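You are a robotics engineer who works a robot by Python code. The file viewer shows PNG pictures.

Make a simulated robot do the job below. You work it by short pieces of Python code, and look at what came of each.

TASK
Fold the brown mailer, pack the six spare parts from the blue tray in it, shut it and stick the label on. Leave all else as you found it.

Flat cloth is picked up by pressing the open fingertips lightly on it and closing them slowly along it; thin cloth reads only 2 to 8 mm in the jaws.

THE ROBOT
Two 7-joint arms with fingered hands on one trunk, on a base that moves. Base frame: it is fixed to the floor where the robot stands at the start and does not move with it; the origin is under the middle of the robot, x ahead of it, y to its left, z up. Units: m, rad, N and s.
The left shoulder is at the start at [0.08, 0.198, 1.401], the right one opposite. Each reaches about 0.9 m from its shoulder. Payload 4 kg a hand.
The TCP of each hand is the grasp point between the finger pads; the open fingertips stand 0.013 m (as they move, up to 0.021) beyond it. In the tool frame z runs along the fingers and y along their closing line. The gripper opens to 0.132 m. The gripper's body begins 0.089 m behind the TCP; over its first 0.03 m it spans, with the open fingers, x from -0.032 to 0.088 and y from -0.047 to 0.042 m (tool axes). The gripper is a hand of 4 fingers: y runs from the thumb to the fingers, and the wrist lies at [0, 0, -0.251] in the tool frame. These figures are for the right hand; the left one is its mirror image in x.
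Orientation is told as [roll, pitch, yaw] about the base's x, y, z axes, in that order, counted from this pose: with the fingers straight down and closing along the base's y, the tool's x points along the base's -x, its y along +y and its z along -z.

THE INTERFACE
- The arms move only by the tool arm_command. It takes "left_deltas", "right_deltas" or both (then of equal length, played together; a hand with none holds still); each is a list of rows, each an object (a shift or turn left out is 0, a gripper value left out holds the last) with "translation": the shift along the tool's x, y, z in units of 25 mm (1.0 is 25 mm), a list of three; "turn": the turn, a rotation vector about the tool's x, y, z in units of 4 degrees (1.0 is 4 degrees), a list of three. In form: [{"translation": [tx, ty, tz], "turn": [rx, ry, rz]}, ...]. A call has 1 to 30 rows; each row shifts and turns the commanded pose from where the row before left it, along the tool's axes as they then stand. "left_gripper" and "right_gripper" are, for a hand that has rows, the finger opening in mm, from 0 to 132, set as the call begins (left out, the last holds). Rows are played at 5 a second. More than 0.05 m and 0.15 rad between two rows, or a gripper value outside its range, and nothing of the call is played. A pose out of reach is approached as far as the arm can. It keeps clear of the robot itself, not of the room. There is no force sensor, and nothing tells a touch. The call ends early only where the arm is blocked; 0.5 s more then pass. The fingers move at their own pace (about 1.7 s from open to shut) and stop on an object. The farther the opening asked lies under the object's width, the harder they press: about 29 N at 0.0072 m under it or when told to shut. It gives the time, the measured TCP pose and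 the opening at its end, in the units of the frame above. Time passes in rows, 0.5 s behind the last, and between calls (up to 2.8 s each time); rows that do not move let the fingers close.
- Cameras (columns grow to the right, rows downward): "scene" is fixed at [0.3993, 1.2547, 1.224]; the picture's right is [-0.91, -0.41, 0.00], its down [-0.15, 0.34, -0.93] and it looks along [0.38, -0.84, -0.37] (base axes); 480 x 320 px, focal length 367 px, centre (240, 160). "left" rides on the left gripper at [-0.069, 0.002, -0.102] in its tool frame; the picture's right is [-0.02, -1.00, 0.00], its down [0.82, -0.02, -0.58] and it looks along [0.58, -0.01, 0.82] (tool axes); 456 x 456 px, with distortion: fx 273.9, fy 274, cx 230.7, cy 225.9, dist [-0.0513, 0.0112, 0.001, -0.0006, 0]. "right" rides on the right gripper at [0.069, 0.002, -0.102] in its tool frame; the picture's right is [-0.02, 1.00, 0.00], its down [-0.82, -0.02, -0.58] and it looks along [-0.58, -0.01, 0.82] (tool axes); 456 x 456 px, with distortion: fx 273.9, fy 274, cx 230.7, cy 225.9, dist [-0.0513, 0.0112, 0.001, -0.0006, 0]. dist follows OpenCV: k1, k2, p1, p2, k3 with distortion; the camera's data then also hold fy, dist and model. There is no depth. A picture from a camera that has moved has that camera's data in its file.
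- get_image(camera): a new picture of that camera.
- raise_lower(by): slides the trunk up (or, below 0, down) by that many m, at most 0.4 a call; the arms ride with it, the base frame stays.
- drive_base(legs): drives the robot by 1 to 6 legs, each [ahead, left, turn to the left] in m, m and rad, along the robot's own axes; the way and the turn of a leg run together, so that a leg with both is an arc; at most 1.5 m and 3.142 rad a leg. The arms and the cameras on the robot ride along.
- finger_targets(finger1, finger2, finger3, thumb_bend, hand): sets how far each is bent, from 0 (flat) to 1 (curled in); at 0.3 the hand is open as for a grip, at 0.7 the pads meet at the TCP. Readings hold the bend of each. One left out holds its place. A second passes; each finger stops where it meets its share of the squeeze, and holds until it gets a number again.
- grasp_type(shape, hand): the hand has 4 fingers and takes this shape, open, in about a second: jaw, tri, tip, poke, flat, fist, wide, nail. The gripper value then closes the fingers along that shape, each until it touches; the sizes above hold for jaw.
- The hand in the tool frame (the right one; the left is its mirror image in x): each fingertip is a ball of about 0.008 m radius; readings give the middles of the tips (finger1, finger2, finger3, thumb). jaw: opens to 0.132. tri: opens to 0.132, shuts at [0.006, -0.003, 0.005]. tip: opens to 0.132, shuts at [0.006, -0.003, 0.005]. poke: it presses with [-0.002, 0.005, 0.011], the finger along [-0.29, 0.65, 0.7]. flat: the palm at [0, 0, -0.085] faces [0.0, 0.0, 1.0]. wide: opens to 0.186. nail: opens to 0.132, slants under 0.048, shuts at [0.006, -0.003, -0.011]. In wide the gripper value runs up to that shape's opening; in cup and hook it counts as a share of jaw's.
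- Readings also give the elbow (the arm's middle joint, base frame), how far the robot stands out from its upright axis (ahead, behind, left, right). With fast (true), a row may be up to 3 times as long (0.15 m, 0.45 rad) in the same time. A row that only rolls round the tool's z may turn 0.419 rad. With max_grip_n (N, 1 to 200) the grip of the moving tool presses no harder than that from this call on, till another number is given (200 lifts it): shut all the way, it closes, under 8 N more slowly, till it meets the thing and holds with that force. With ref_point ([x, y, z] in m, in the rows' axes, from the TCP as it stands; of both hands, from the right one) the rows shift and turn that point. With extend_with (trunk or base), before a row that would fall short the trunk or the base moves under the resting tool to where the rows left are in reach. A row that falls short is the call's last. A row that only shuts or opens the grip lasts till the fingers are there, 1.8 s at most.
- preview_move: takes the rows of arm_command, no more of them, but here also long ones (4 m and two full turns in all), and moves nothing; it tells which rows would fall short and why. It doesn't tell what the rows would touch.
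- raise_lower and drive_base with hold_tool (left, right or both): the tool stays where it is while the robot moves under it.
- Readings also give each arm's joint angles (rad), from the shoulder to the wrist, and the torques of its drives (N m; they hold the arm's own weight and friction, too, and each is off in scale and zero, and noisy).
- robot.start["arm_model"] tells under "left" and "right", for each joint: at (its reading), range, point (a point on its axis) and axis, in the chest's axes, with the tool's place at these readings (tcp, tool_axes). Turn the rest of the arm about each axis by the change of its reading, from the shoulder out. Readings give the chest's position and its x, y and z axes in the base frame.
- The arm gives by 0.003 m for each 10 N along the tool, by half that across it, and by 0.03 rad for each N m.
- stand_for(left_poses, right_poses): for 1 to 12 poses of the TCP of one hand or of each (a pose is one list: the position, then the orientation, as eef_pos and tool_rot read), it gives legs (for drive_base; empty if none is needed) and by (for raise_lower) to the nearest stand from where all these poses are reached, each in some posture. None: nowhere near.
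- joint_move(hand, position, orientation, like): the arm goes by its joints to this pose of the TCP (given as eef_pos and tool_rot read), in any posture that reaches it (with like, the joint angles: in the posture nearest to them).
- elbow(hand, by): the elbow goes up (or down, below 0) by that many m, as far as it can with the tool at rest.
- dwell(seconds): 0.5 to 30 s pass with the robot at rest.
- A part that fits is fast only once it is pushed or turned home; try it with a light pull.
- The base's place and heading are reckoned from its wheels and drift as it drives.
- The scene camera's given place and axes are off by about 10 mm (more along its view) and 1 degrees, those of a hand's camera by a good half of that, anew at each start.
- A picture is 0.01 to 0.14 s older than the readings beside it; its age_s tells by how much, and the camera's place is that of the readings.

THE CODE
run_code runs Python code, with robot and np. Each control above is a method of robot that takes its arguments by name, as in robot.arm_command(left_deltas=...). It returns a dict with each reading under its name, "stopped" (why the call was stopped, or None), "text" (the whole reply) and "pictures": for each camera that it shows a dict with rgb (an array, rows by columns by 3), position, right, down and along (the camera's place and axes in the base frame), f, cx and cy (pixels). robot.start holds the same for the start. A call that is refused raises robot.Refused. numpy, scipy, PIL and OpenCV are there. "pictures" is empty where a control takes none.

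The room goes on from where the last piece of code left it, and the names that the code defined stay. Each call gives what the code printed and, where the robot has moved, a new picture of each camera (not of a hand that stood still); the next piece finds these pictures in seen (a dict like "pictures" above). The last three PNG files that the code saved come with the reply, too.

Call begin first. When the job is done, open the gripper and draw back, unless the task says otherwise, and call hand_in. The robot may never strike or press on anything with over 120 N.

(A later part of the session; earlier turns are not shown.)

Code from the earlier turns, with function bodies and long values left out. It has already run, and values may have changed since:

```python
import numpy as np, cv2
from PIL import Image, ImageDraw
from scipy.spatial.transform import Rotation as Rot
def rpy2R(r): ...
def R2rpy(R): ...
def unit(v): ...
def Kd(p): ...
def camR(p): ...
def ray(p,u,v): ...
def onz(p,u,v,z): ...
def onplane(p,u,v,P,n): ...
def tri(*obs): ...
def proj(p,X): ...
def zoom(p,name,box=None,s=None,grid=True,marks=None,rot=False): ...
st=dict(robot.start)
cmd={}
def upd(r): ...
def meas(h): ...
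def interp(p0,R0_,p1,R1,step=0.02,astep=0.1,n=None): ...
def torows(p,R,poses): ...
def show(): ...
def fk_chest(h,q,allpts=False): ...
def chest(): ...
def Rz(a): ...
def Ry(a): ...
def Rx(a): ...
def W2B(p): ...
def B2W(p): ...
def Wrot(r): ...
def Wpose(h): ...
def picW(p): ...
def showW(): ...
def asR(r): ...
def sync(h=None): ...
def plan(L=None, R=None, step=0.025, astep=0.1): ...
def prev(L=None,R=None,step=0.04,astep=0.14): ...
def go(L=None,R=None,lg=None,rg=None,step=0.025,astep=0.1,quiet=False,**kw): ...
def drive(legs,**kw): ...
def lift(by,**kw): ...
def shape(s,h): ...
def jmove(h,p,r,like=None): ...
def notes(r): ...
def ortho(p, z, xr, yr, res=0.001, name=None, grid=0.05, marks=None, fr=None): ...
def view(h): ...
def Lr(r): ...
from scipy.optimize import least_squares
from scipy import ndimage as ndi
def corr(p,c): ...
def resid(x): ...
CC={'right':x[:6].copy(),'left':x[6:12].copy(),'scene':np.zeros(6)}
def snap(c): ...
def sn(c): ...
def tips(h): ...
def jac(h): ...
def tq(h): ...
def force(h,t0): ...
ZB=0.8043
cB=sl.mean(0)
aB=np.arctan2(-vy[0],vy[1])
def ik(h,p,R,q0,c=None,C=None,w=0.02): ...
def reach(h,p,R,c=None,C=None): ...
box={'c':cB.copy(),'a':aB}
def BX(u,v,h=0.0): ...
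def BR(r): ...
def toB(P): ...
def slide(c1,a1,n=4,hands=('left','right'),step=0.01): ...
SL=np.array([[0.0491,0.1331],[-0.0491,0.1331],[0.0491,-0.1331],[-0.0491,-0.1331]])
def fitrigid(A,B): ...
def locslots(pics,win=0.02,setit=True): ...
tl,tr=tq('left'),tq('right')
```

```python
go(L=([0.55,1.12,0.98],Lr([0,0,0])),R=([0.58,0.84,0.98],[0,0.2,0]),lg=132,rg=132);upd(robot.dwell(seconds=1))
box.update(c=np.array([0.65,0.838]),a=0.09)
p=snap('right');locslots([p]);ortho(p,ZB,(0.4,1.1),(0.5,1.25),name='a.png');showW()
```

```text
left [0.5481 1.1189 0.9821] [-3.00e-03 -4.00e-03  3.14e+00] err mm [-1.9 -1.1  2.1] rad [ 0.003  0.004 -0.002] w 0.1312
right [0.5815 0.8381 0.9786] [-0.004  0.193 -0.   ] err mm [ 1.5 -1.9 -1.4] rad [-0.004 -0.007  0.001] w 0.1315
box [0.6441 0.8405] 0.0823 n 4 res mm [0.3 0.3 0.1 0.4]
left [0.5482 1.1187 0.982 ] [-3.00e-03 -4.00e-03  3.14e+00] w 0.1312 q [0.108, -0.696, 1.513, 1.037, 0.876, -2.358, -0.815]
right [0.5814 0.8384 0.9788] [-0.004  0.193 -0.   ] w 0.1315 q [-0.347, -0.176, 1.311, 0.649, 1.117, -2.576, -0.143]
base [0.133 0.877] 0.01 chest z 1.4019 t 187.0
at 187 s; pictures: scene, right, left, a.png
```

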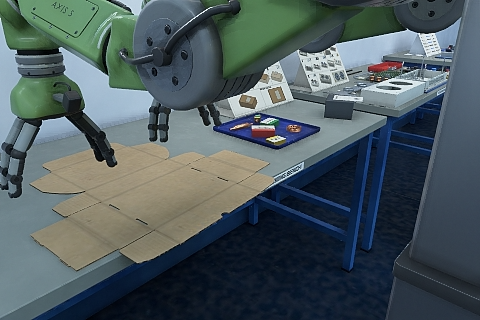

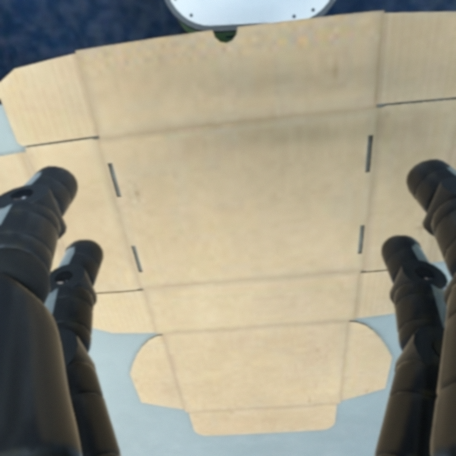

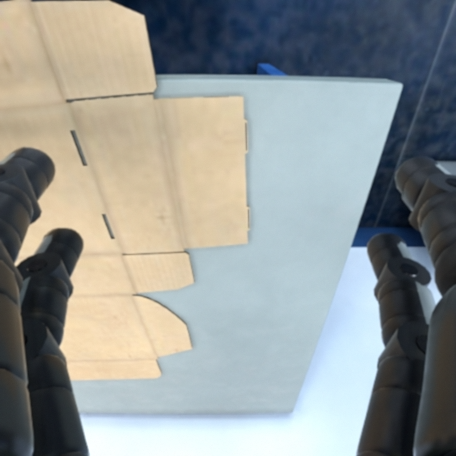

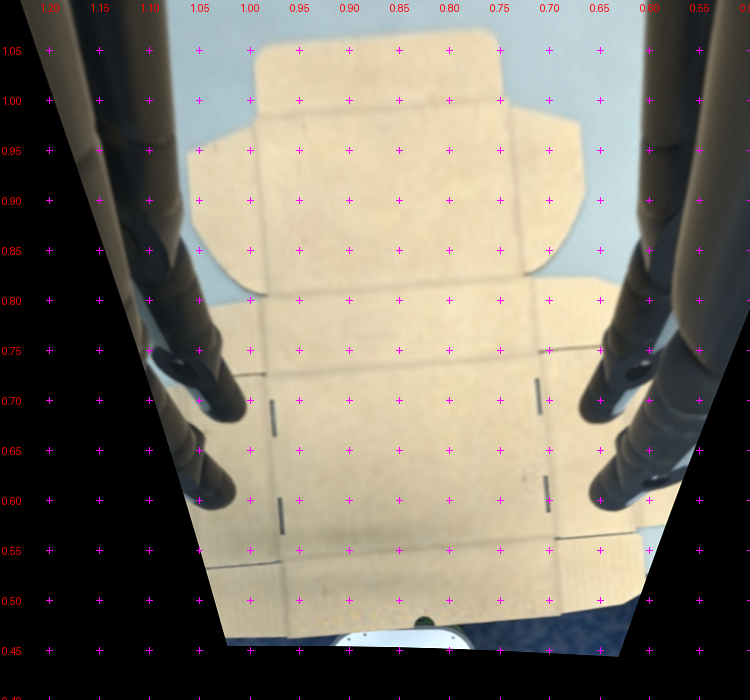

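```python
S0=picW(robot.start['pictures']['scene'])
cur=dict(box);box.update(c=cB,a=aB)
pp=[((324,727),(-0.0865,0.301)),((162,654),(0.086,0.301)),((772,446),(-0.0865,-0.301)),((641,417),(0.086,-0.301)),((377,572),SL[0]),((465,603),SL[1]),((577,469),SL[2]),((657,490),SL[3]),((108,528),(0.32,0.198)),((427,669),(-0.094,0.219)),((245,603),(0.094,0.219))]
P3=np.array([BX(*b) for a,b in pp]);UV=(np.array([a for a,b in pp])+.5)/3-.5;box.update(cur)
f=lambda c:np.r_[(proj(corr(S0,c),P3)-UV).ravel(),c[:3]/0.03,c[3:]/0.05]
so=least_squares(f,np.zeros(6));print(so.x.round(4),so.fun.round(1));CC['scene']=so.x
ang=dict(F=0,B=0,FL=0,FR=0,BL=0,BRr=0,L=0,R=0,Lt=0,Rt=0,Li=0,Ri=0,lid=0,WL=0,WR=0,T=0)
def Hh(p,ax,deg):
    R=Rot.from_rotvec(np.array(ax,float)*np.radians(deg)).as_matrix();M=np.eye(4);M[:3,:3]=R;p=np.array([p[0],p[1],-0.0008]);M[:3,3]=p-R@p;return M
def frames(a):
    M={'base':np.eye(4)}
    M['F']=Hh((-0.092,0),(0,1,0),a['F']);M['B']=Hh((0.092,0),(0,-1,0),a['B'])
    M['lid']=M['B']@Hh((0.171,0),(0,-1,0),a['lid']);M['T']=M['lid']@Hh((0.351,0),(0,-1,0),a['T'])
    for s,n,e1,e2,w in((1,'L','FL','BL','WL'),(-1,'R','FR','BRr','WR')):
        M[e1]=M['F']@Hh((0,s*0.136),(s,0,0),a[e1]);M[e2]=M['B']@Hh((0,s*0.136),(s,0,0),a[e2]);M[w]=M['lid']@Hh((0,s*0.128),(s,0,0),a[w])
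        M[n]=Hh((0,s*0.139),(s,0,0),a[n]);M[n+'t']=M[n]@Hh((0,s*0.219),(s,0,0),a[n+'t']);M[n+'i']=M[n+'t']@Hh((0,s*0.2245),(s,0,0),a[n+'i'])
    return M
PAN={'base':[(-.092,-.139),(-.092,.139),(.092,.139),(.092,-.139)],'F':[(-.092,-.136),(-.171,-.136),(-.171,.136),(-.092,.136)],'B':[(.092,-.136),(.171,-.136),(.171,.136),(.092,.136)],
 'lid':[(.171,-.128),(.351,-.128),(.351,.128),(.171,.128)],'T':[(.351,-.123),(.41,-.123),(.423,-.108),(.423,.108),(.41,.123),(.351,.123)]}
for s,n,e1,e2,w in((1,'L','FL','BL','WL'),(-1,'R','FR','BRr','WR')):
    ear=[(.096,.136),(.096,.224),(.154,.224),(.165,.199),(.169,.136)]
    PAN[e2]=[(a,s*b) for a,b in ear];PAN[e1]=[(-a,s*b) for a,b in ear]
    PAN[w]=[(a,s*b) for a,b in[(.174,.128),(.178,.145),(.19,.161),(.215,.18),(.249,.198),(.32,.198),(.344,.128)]]
    PAN[n]=[(-.093,s*.139),(-.093,s*.219),(.093,s*.219),(.093,s*.139)];PAN[n+'t']=[(-.09,s*.219),(-.09,s*.2245),(.09,s*.2245),(.09,s*.219)]
    PAN[n+'i']=[(-.089,s*.2245),(-.0865,s*.301),(.0865,s*.301),(.089,s*.2245)]
def PT(name,u,v,h=0,a=None):
    M=frames(a or ang)[name];return BX(*(M@np.array([u,v,h,1]))[:3])
def overlay(p,name,bx=None,s=None,a=None,only=None,rot=False,extra=None):
    zoom(p,name,bx,s,grid=True);I=Image.open(name);d=ImageDraw.Draw(I);H,W_=p['rgb'].shape[:2]
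    x0,y0,x1,y1=bx or (0,0,W_,H);x0=max(x0,0);y0=max(y0,0);s=I.size[0]/(min(x1,W_)-x0);M=frames({**ang,**(a or {})})
    for n,pl in PAN.items():
        if only and n not in only: continue
        P=np.array([BX(*(M[n]@np.array([u,v,0,1]))[:3]) for u,v in pl+pl[:1]])
        for A,B_ in zip(P[:-1],P[1:]):
            uv=proj(p,A+np.linspace(0,1,max(3,int(np.linalg.norm(B_-A)/0.004)))[:,None]*(B_-A))
            for u,v in uv:
                X=(u-x0+.5)*s;Y=(v-y0+.5)*s;d.ellipse([X-1,Y-1,X+1,Y+1],fill=(255,0,0))
    if extra is not None:
        for u,v in proj(p,extra):
            X=(u-x0+.5)*s;Y=(v-y0+.5)*s;d.ellipse([X-4,Y-4,X+4,Y+4],outline=(0,255,0))
    (I.rotate(180) if rot else I).save(name)
overlay(snap('scene'),'a.png',(0,100,300,300),s=4,extra=np.r_[tips('left'),tips('right')])
```

```text
[-0.0025  0.0043 -0.0083 -0.0103  0.0067 -0.0004] [ 0.2 -0.3 -0.5 -0.5  0.4 -0.4  0.2  0.  -0.5  0.3 -0.2  0.1 -0.2  0.3
 -0.2 -0.1 -0.6  0.2 -0.4  0.5  1.9 -0.2 -0.1  0.1 -0.3 -0.2  0.1 -0. ]
at 187 s; pictures: a.png
```

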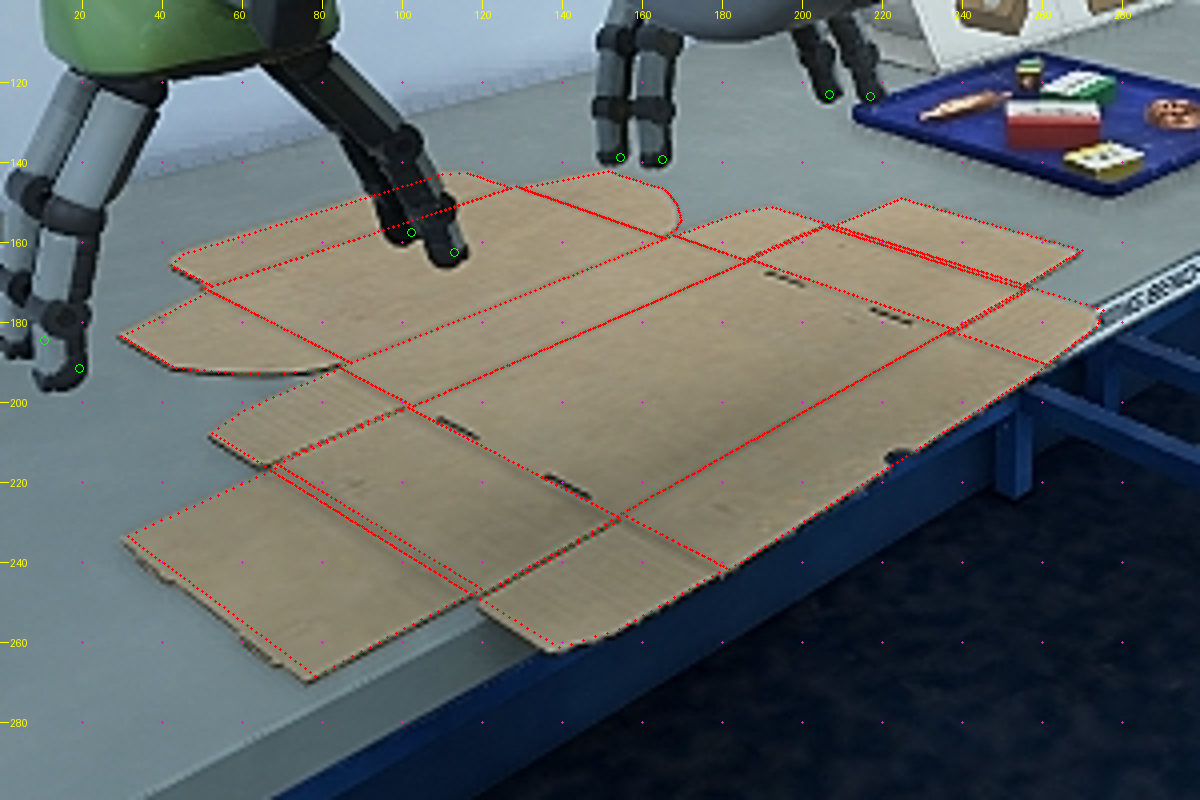

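```python
def at(P,R,ref): # TCP pose that puts tool point ref at P
    R=asR(R);return (np.array(P)-R@np.array(ref,float),R)
def press(h,u,v,R,dz=0.004,hover=0.05):
    k='L' if h=='left' else 'R'
    go(**{k:(BX(u,v,hover),R)},quiet=True)
    go(**{k:(BX(u,v,0.018),R)},quiet=True,step=0.012);t0=tq(h)
    go(**{k:(BX(u,v,0.012-dz),R)},step=0.004);print('force',force(h,t0).round(1))
RF=BR([0,-0.95,0]);REF=(-0.018,0,0.005)
def fwp(th,v=-0.05,r=0.058):
    t=np.radians(th);g=np.radians(max(0,35.6-th));d=(0.079-r)*np.tan(g)+0.009/np.cos(g)
    return at(BX(-0.092-r*np.cos(t)-d*np.sin(t),v,r*np.sin(t)-d*np.cos(t)),RF,REF)
pre=[at(BX(-0.20,-0.08,0.10),RF,REF),at(BX(-0.22,-0.05,-0.03),RF,REF),at(BX(-0.15,-0.05,-0.045),RF,REF)]
prev(R=pre+[fwp(t) for t in range(0,131,10)])
go(R=pre[:1],rg=0)
go(L=(BX(-0.025,0.08,0.10),BR(Lr([0,0,0]))),lg=0);upd(robot.dwell(seconds=1))
press('left',-0.025,0.08,BR(Lr([0,0,0])))
go(R=pre[1:])
```

```text
every row is in reach
right [0.4385 0.7409 0.8921] [-0.003 -0.949  0.088] err mm [ 1.6 -2.2 -0.5] rad [-0.002  0.001  0.003] w 0.0351
left [0.6129 0.9169 0.9043] [ 1.000e-03  2.000e-03 -3.062e+00] err mm [ 0.2 -1.2 -0. ] rad [-0.001 -0.002 -0.003] w 0.0572
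left [0.6133 0.9174 0.8163] [ 3.000e-03  7.000e-03 -3.062e+00] err mm [ 0.6 -0.8  4. ] rad [-0.002 -0.007 -0.003] w 0.0
force [ 2.2 -0.5 -9.1]
right [0.4861 0.7759 0.7484] [-0.005 -0.949  0.086] err mm [ 1.9 -1.2  0.8] rad [-0.003  0.001 -0.   ] w 0.0001
at 200 s; pictures: scene, right, left
```

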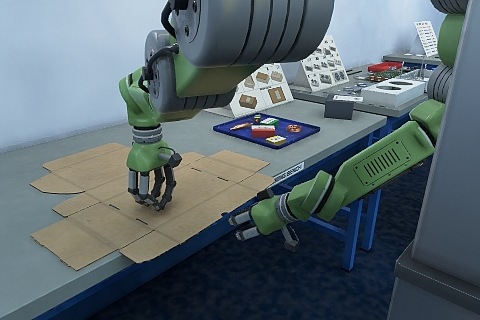

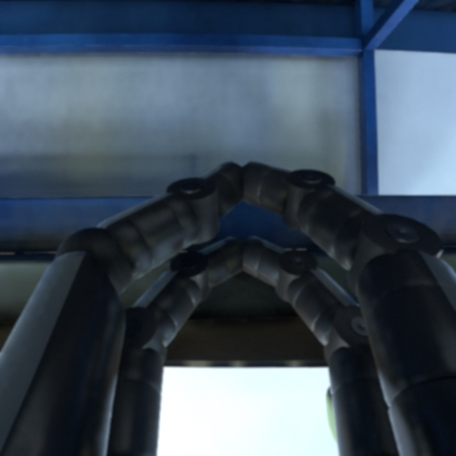

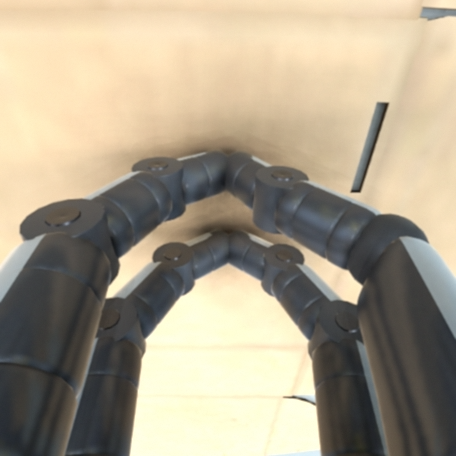

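```python
t0=tq('right')
go(R=[fwp(t) for t in range(0,51,10)],step=0.01);print(force('right',t0))
overlay(snap('scene'),'a.png',(0,100,320,300),s=4,a=dict(F=50))
```

```text
right [0.4986 0.7758 0.83  ] [-0.01  -0.949  0.091] err mm [ 0.5 -2.4 -1.2] rad [-0.006  0.     0.001] w 0.0001
[-4.20023365  0.13881858 12.44846019]
at 203 s; pictures: scene, right, a.png
```

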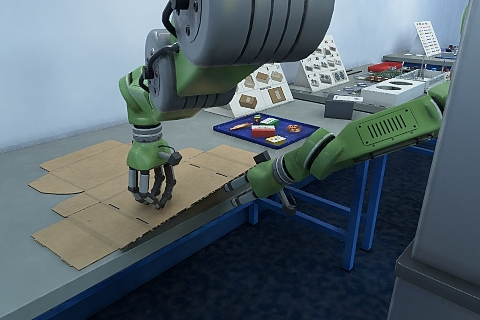

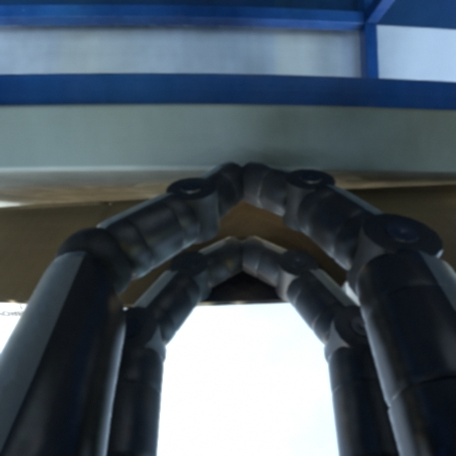

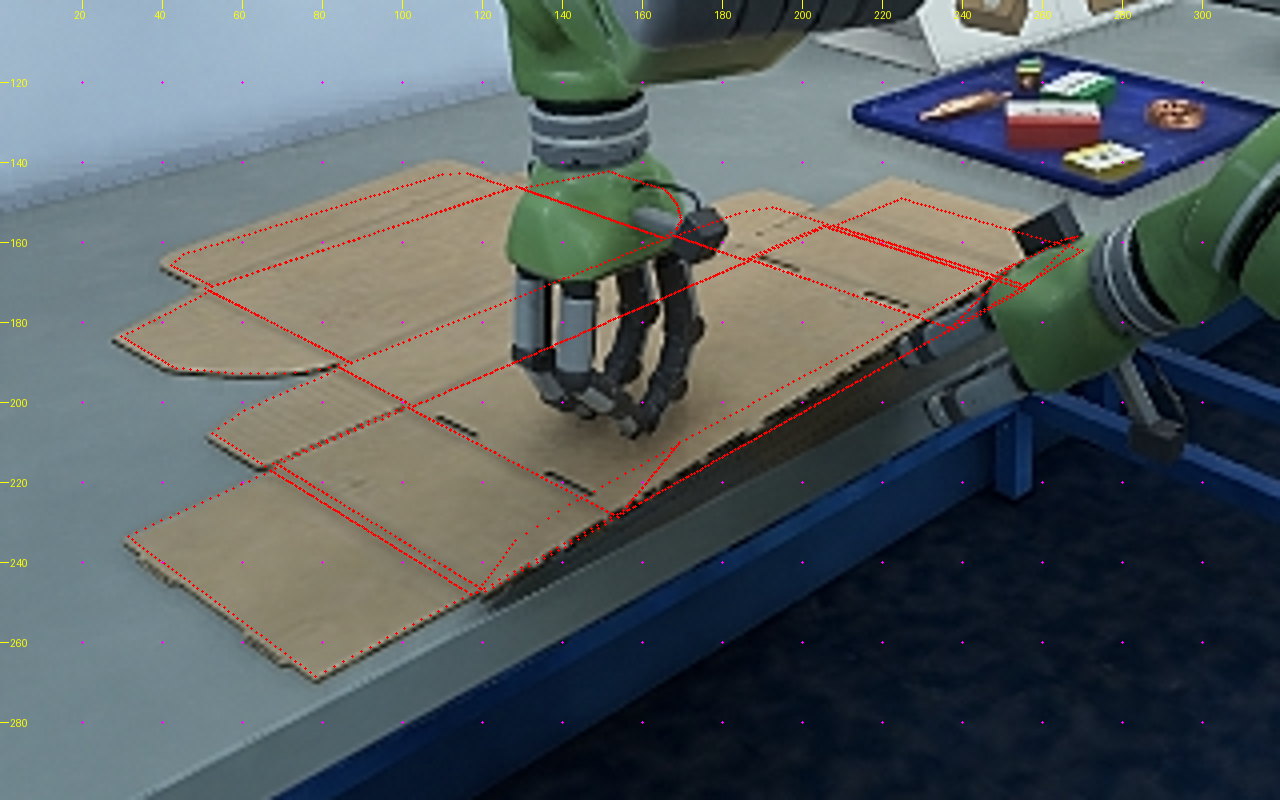

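```python
go(R=[fwp(t) for t in (40,30,20,10,0)]+[pre[2],pre[1]],step=0.015)
overlay(snap('scene'),'a.png',(0,100,320,300),s=4,a=dict(F=10))
go(L=(BX(-0.025,0.08,0.06),None));go(L=(BX(-0.0,0.0,0.12),None),lg=132);upd(robot.dwell(seconds=1))
locslots([snap('left')])
```

```text
right [0.4157 0.7699 0.7627] [-0.004 -0.949  0.09 ] err mm [ 1.2 -1.5  0.1] rad [-0.002  0.001  0.004] w 0.0001
left [0.6134 0.9182 0.8645] [-1.000e-03  3.000e-03 -3.062e+00] err mm [0.8 0.  0.2] rad [ 0.001 -0.003 -0.003] w 0.0
left [0.6442 0.8415 0.922 ] [-3.000e-03  1.000e-03 -3.062e+00] err mm [ 0.1  1.  -2.3] rad [ 0.003 -0.001 -0.003] w 0.1316
box [0.645  0.8431] 0.0929 n 4 res mm [0.7 0.8 0.8 0.8]
at 209 s; pictures: scene, right, left, a.png
```

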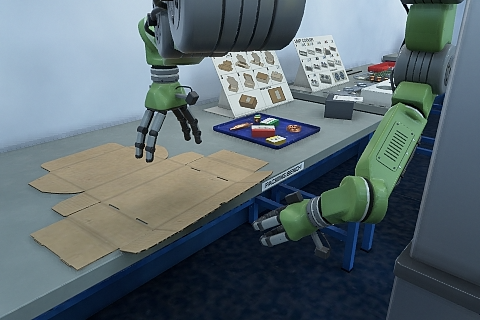

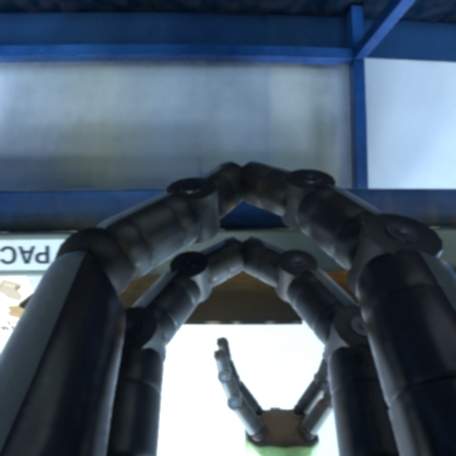

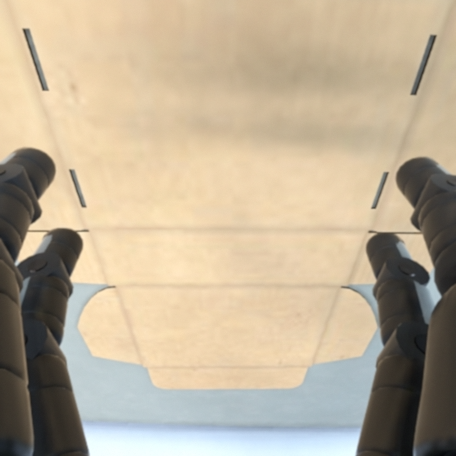

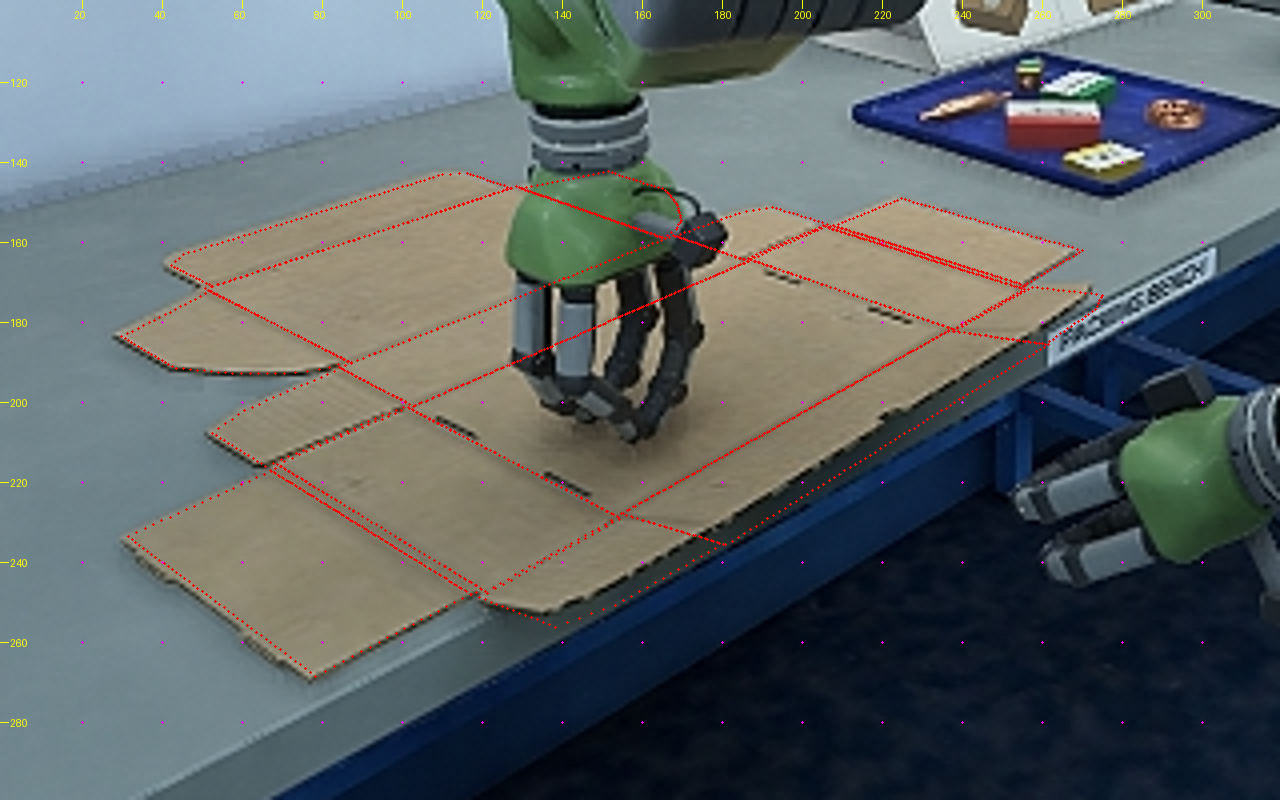

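```python
press('left',-0.02,0.0,BR(Lr([0,0,0])),dz=0.004);print(st['left_fingertips'],st['left_bend'])
RF=BR([0,-0.95,0])
go(R=[at(BX(-0.20,-0.075,-0.03),RF,REF)]+[fwp(t,-0.075) for t in range(10,61,10)],step=0.01)
overlay(snap('scene'),'a.png',(0,100,320,300),s=4,a=dict(F=60))
go(R=[fwp(t,-0.075) for t in range(70,111,10)],step=0.01)
overlay(snap('scene'),'b.png',(0,100,320,300),s=4,a=dict(F=110))
```

```text
left [0.6252 0.8399 0.8149] [ 0.000e+00  3.000e-03 -3.054e+00] err mm [ 0.2 -1.3  2.6] rad [ 0.    -0.003 -0.005] w 0.1316
force [ 1.6 -2.4 -6.9]
[[-0.0176, 0.0743, 0.0044], [0.0185, 0.0737, 0.0049], [0.0179, -0.0756, 0.0045], [-0.018, -0.0755, 0.0051]] [0.3, 0.3, 0.29, 0.3]
right [0.5101 0.7514 0.8351] [ 0.003 -0.947  0.088] err mm [ 0.9 -3.7 -3.2] rad [ 0.001  0.003 -0.002] w 0.0001
right [0.5597 0.7573 0.8514] [ 0.006 -0.958  0.085] err mm [ 2.5 -2.3  1.3] rad [ 0.004 -0.008 -0.003] w 0.0001
at 219 s; pictures: scene, right, left, a.png, b.png
```

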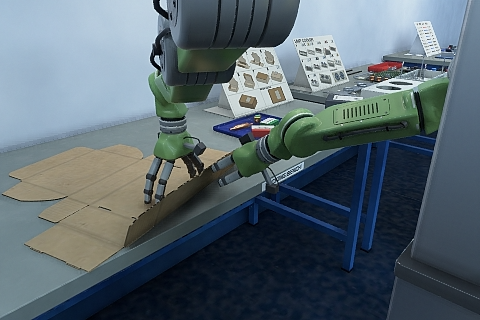

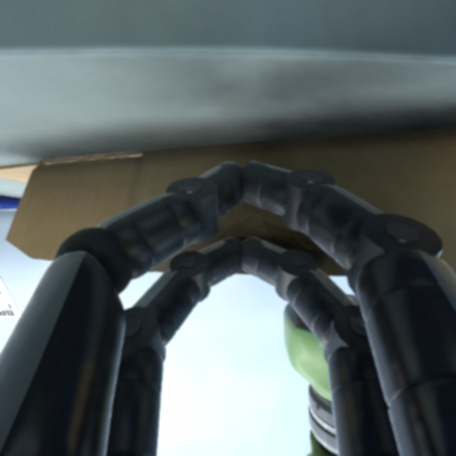

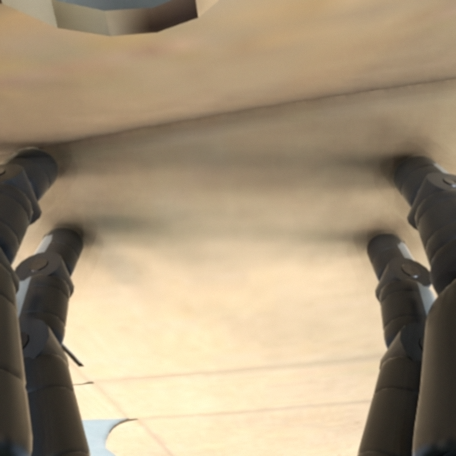

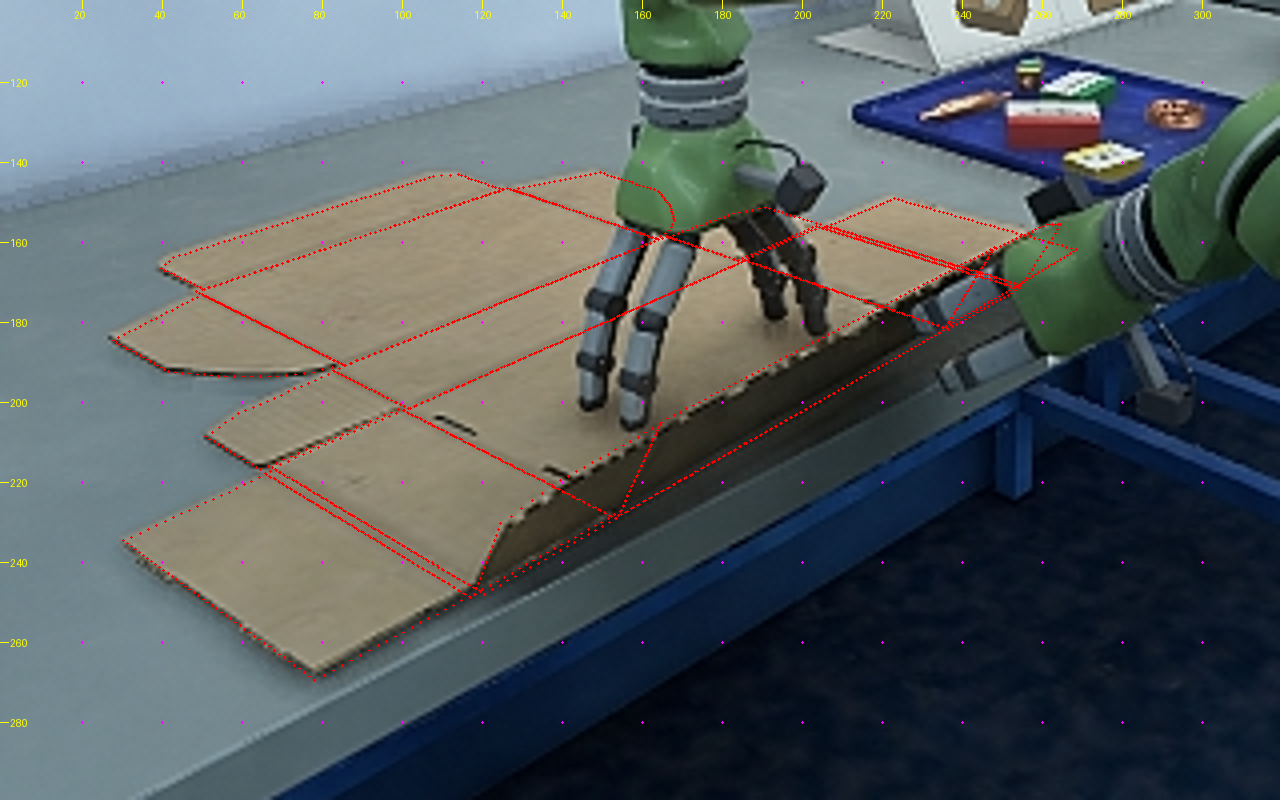

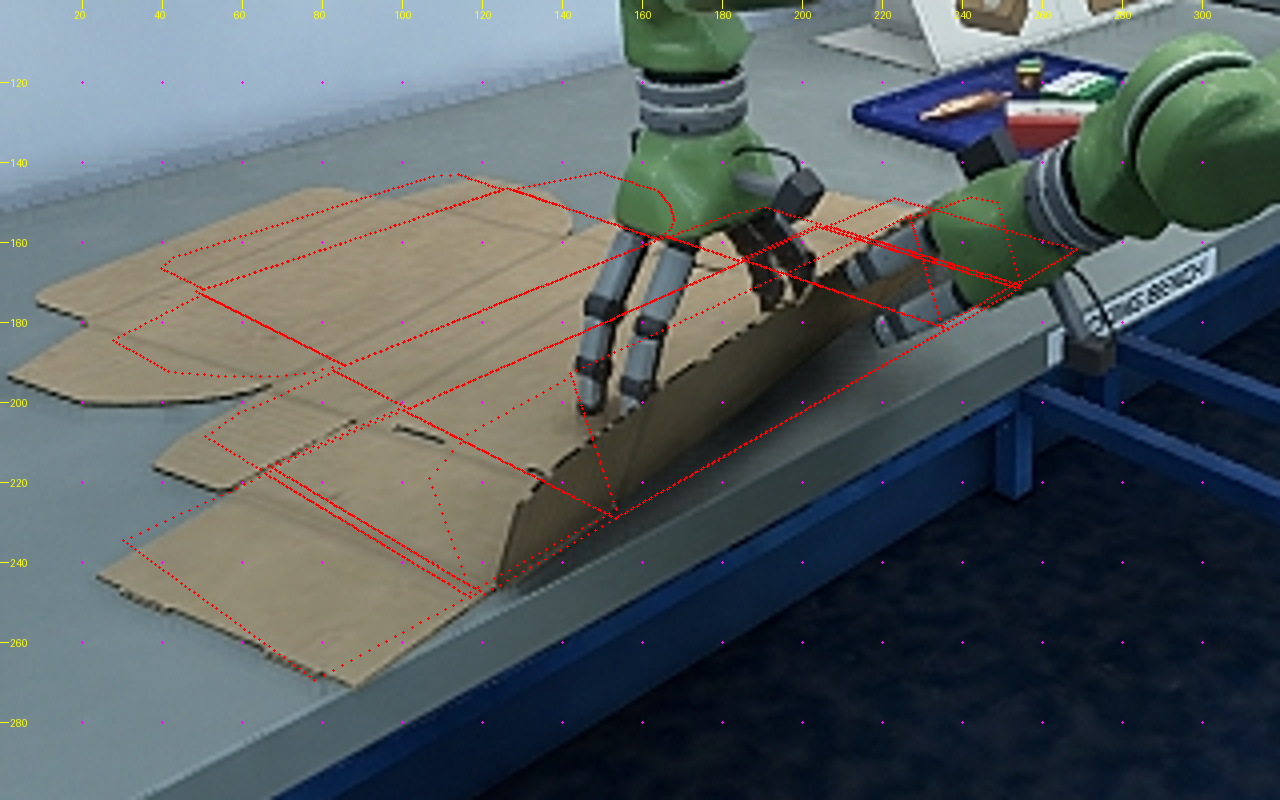

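```python
go(R=[fwp(70,-0.075),fwp(40,-0.075),at(BX(-0.20,-0.075,0.03),RF,REF)],step=0.015)
go(L=(BX(0.0,0.0,0.14),None));upd(robot.dwell(seconds=0.5))
p=snap('left');box.update(c=np.array([0.667,0.848]),a=0.26);locslots([p],win=0.03)
overlay(snap('scene'),'a.png',(0,100,320,300),s=4,a=dict(F=45))
```

```text
right [0.4395 0.7442 0.821 ] [ 0.004 -0.957  0.085] err mm [ 1.2 -4.3 -1.6] rad [ 0.003 -0.007 -0.005] w 0.0001
left [0.6449 0.8406 0.9443] [ 0.000e+00  1.000e-03 -3.054e+00] err mm [-0.1 -2.5 -0. ] rad [ 0.    -0.001 -0.005] w 0.132
box [0.6784 0.8569] 0.276 n 4 res mm [0.2 0.2 0.2 0.2]
at 224 s; pictures: scene, right, left, a.png
```

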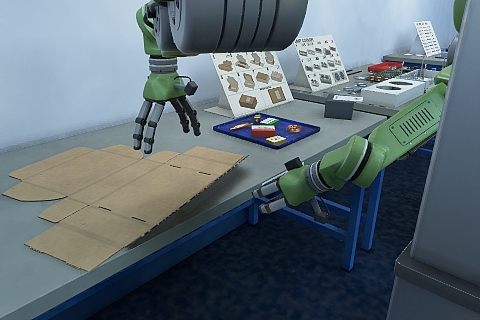

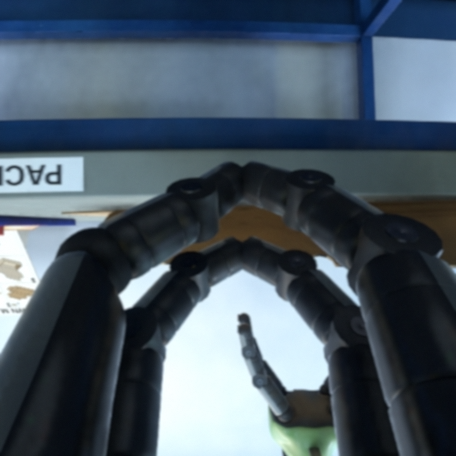

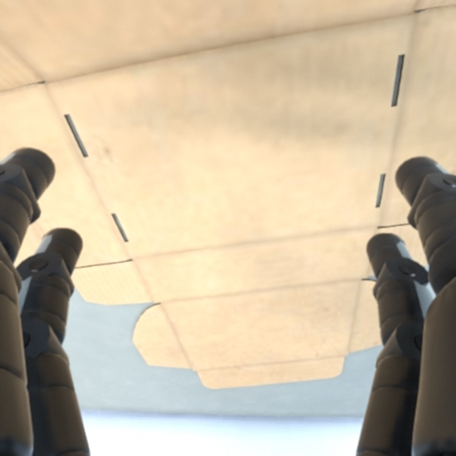

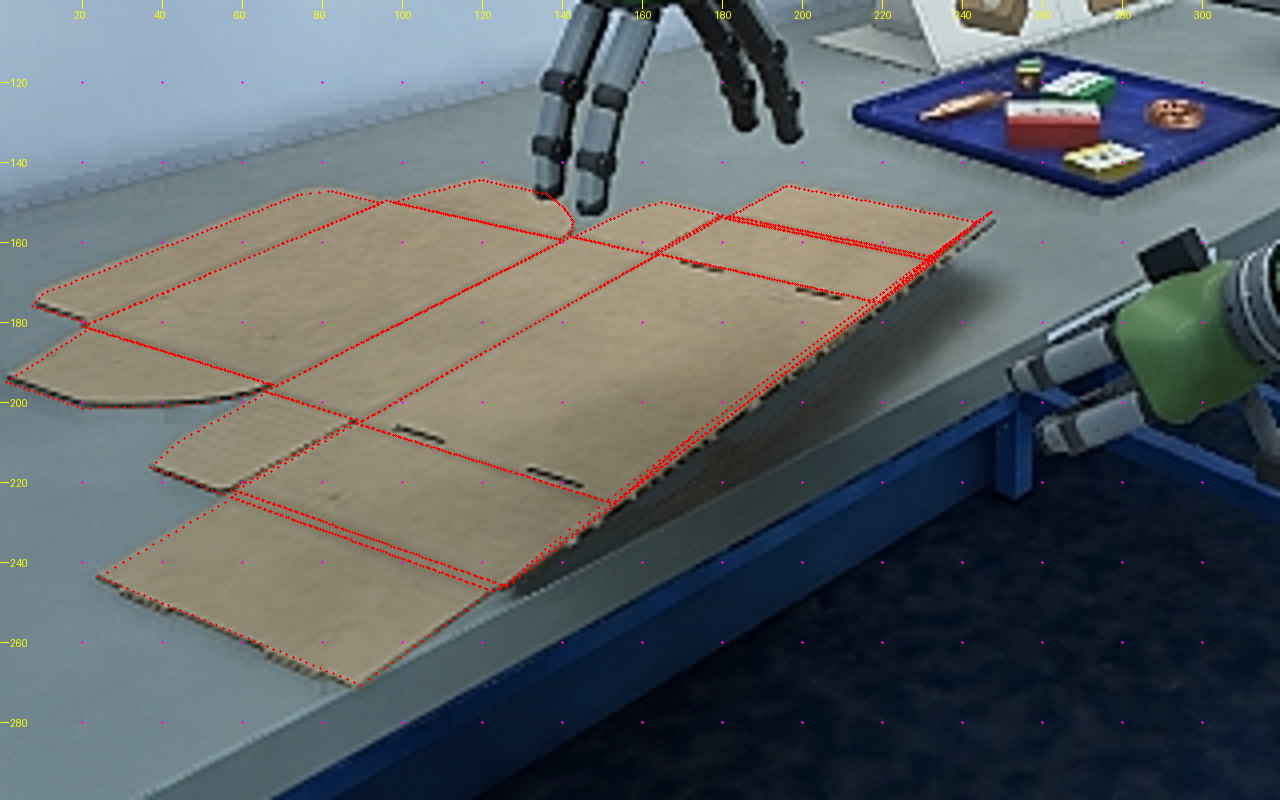

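```python
go(L=[(BX(0.03,0.0,0.13),BR([0,0,-1.6])),(BX(0.035,0.0,0.08),BR([0,0,0]))])
press('left',0.035,0.0,BR([0,0,0]),dz=0.009);print(st['left_fingertips'],st['left_bend'])
RF=BR([0,-0.95,0])
go(R=[at(BX(-0.20,0,0.015),RF,REF)]+[fwp(t,0.0) for t in range(40,101,10)],step=0.01)
overlay(snap('scene'),'a.png',(0,100,320,300),s=4,a=dict(F=100))
```

```text
left [0.7123 0.8649 0.8852] [-0.001  0.001  0.279] err mm [ 0.2 -1.5  0.9] rad [-0.001  0.001  0.003] w 0.132
left [0.7153 0.8662 0.8139] [-0.002 -0.007  0.272] err mm [ 3.3 -0.2  6.6] rad [-0.    -0.007 -0.004] w 0.1304
force [  2.7  -0.7 -12.5]
[[-0.0184, 0.0745, 0.0048], [0.0182, 0.0753, 0.0054], [0.0186, -0.0736, 0.0058], [-0.0186, -0.0748, 0.0051]] [0.29, 0.29, 0.3, 0.31]
right [0.5763 0.8259 0.8506] [ 0.    -0.954  0.273] err mm [-0.8 -2.3 -0.6] rad [ 0.001 -0.004 -0.003] w 0.0001
at 240 s; pictures: scene, right, left, a.png
```

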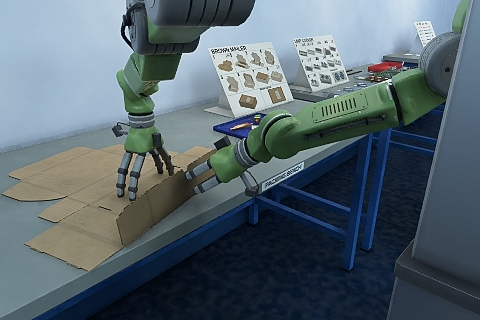

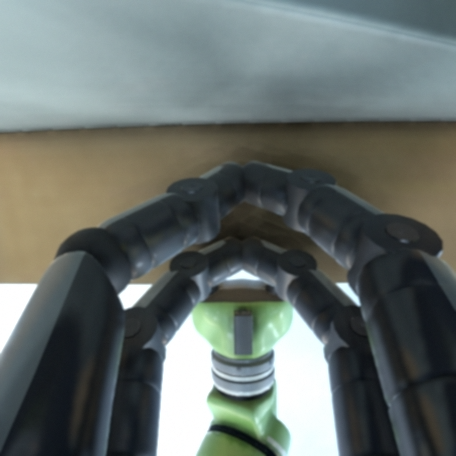

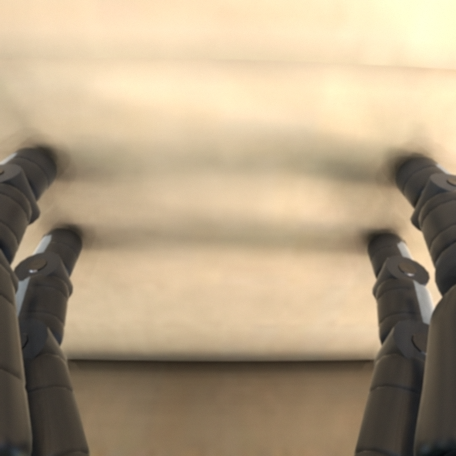

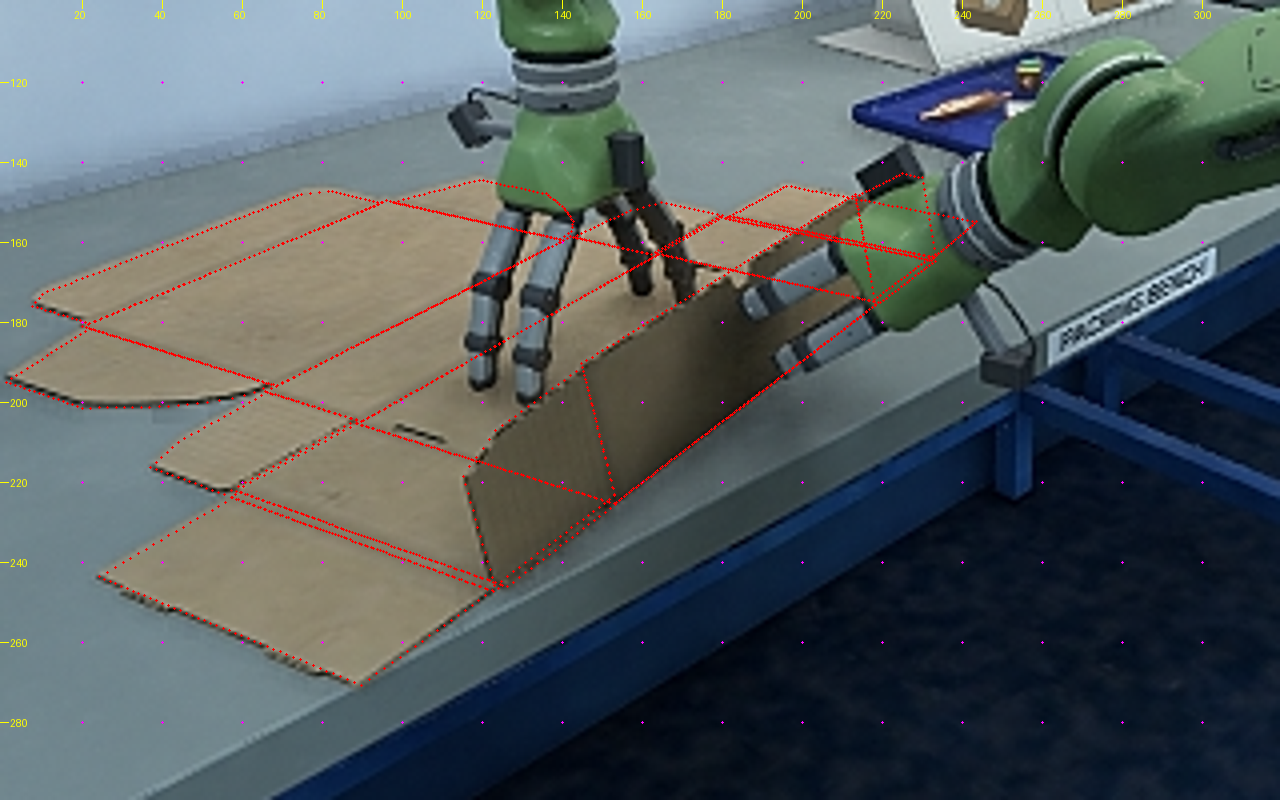

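```python
def fwp(th,v=0.0,r=0.058):
    t=np.radians(th);pit=-min(54.4,168-th);g=np.radians(max(0,35.6-th));d=(0.079-r)*np.tan(g)+0.009/np.cos(g)
    return at(BX(-0.092-r*np.cos(t)-d*np.sin(t),v,r*np.sin(t)-d*np.cos(t)),BR([0,np.radians(pit),0]),REF)
go(R=[fwp(t) for t in range(110,141,10)],step=0.01)
overlay(snap('scene'),'a.png',(0,100,320,300),s=4,a=dict(F=140))
go(R=[fwp(t) for t in range(130,59,-10)],step=0.015)
overlay(snap('scene'),'b.png',(0,100,320,300),s=4,a=dict(F=85))
```

```text
right [0.6102 0.8344 0.8467] [ 0.004 -0.495  0.274] err mm [ 0.7 -3.   2.3] rad [ 0.005 -0.005 -0.   ] w 0.0001
right [0.5408 0.8168 0.8399] [ 0.    -0.948  0.277] err mm [ 0.3 -1.   1.6] rad [-0.     0.001  0.001] w 0.0001
at 245 s; pictures: scene, right, a.png, b.png
```

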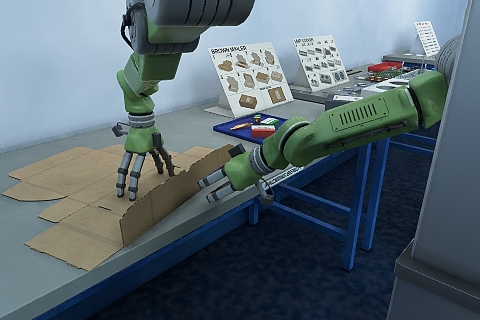

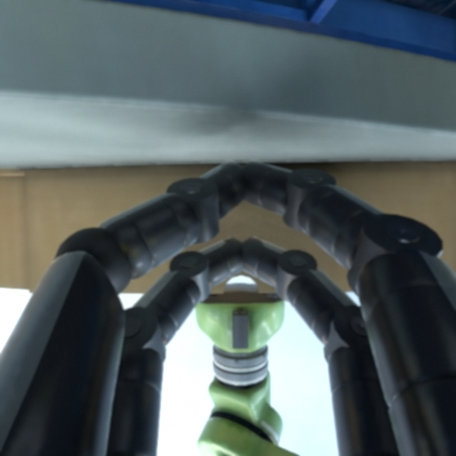

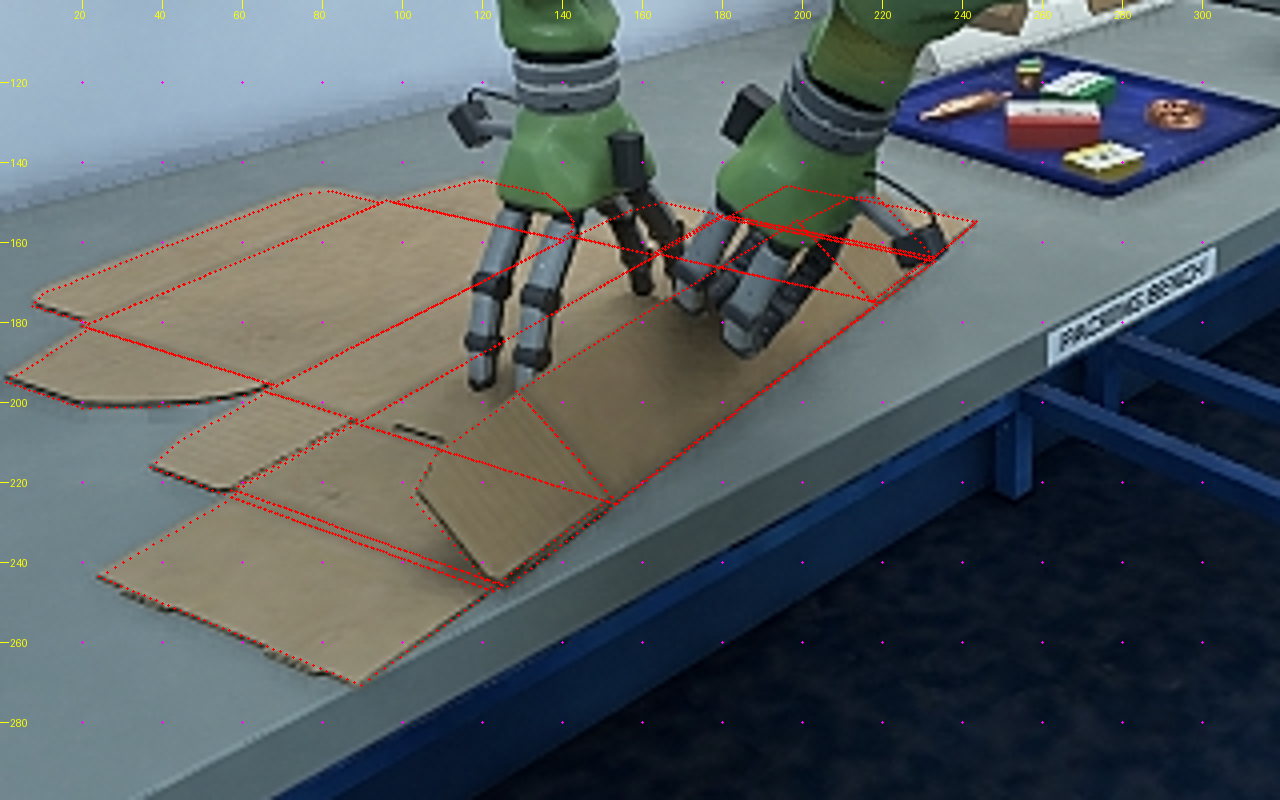

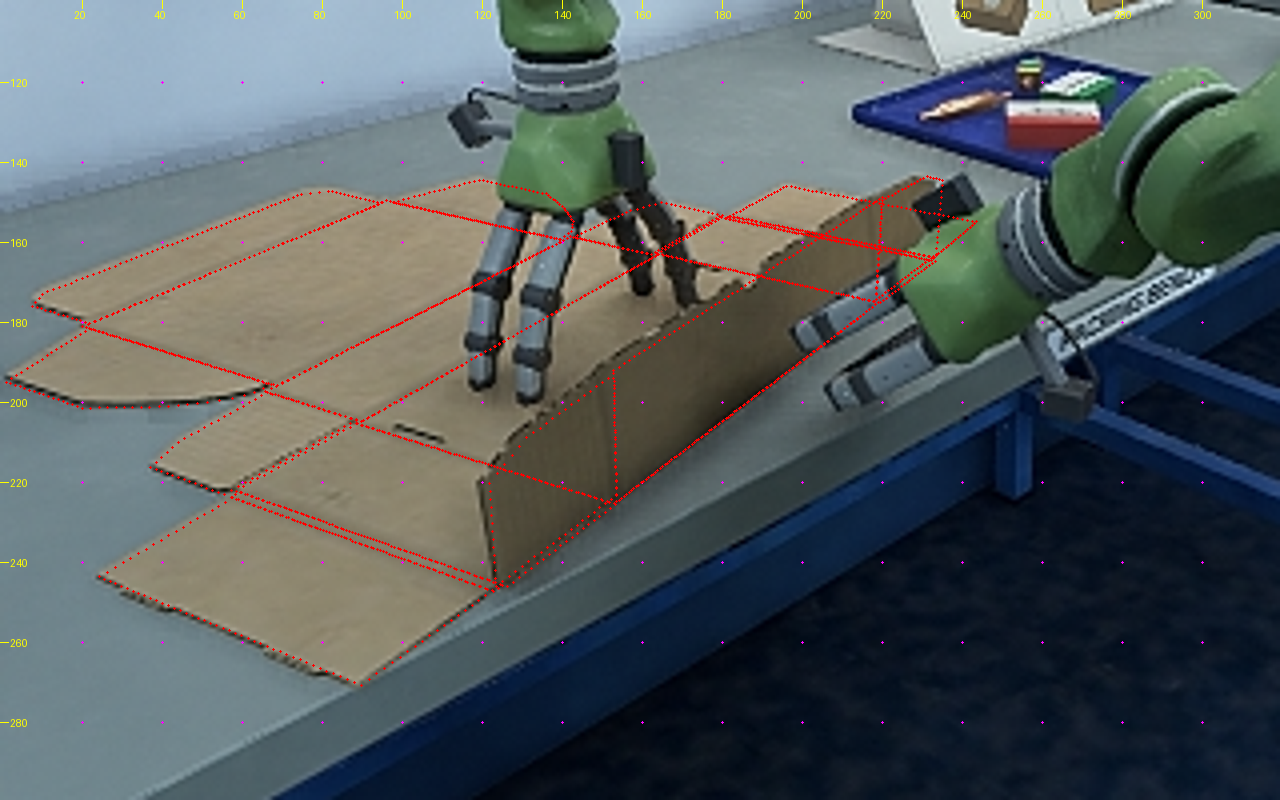

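```python
ang['F']=91
go(R=[at(BX(-0.20,-0.05,0.10),RF,REF),(BX(-0.12,-0.30,0.14),BR([0,-0.3,0])),(BX(0,-0.31,0.08),BR([0,0,0]))])
shape('nail','right');go(R=[(None,None)],rg=44);upd(robot.dwell(seconds=1));print(st['right_fingertips'],st['right_bend'])
def ft(h,**k):
    r=notes(upd(robot.finger_targets(hand=h,**k)));print(h,st[h+'_fingertips'],st[h+'_bend']);return r
zoom(snap('right'),'a.png',s=2)
ft('right',finger1=0.0,finger2=0.0)
zoom(snap('right'),'b.png',s=2)
```

```text
!! right hand out of reach, approached as far as the arm can: row 7 (row 7: the arm would meet the robot's body; short by 0.021 m and 0.052 rad)
right [0.5027 0.7257 0.8973] [ 0.003 -0.885  0.271] err mm [0. 0. 0.] rad [0. 0. 0.] w 0.0001
right [0.5026 0.7258 0.8972] [ 0.001 -0.885  0.273] err mm [-0.2  0.2 -0.1] rad [-0.001 -0.     0.   ] w 0.0464
[[0.0184, 0.0301, -0.0109], [-0.0178, 0.0294, -0.0113], [-0.018, -0.0305, -0.0113], [0.0178, -0.0301, -0.011]] [0.61, 0.61, 0.61, 0.44]
right [[0.0179, 0.0564, -0.003], [-0.0176, 0.0568, -0.0022], [-0.018, -0.0305, -0.0113], [0.018, -0.0303, -0.0101]] [0.41, 0.41, 0.61, 0.4]
at 252 s; pictures: scene, right, a.png, b.png
```

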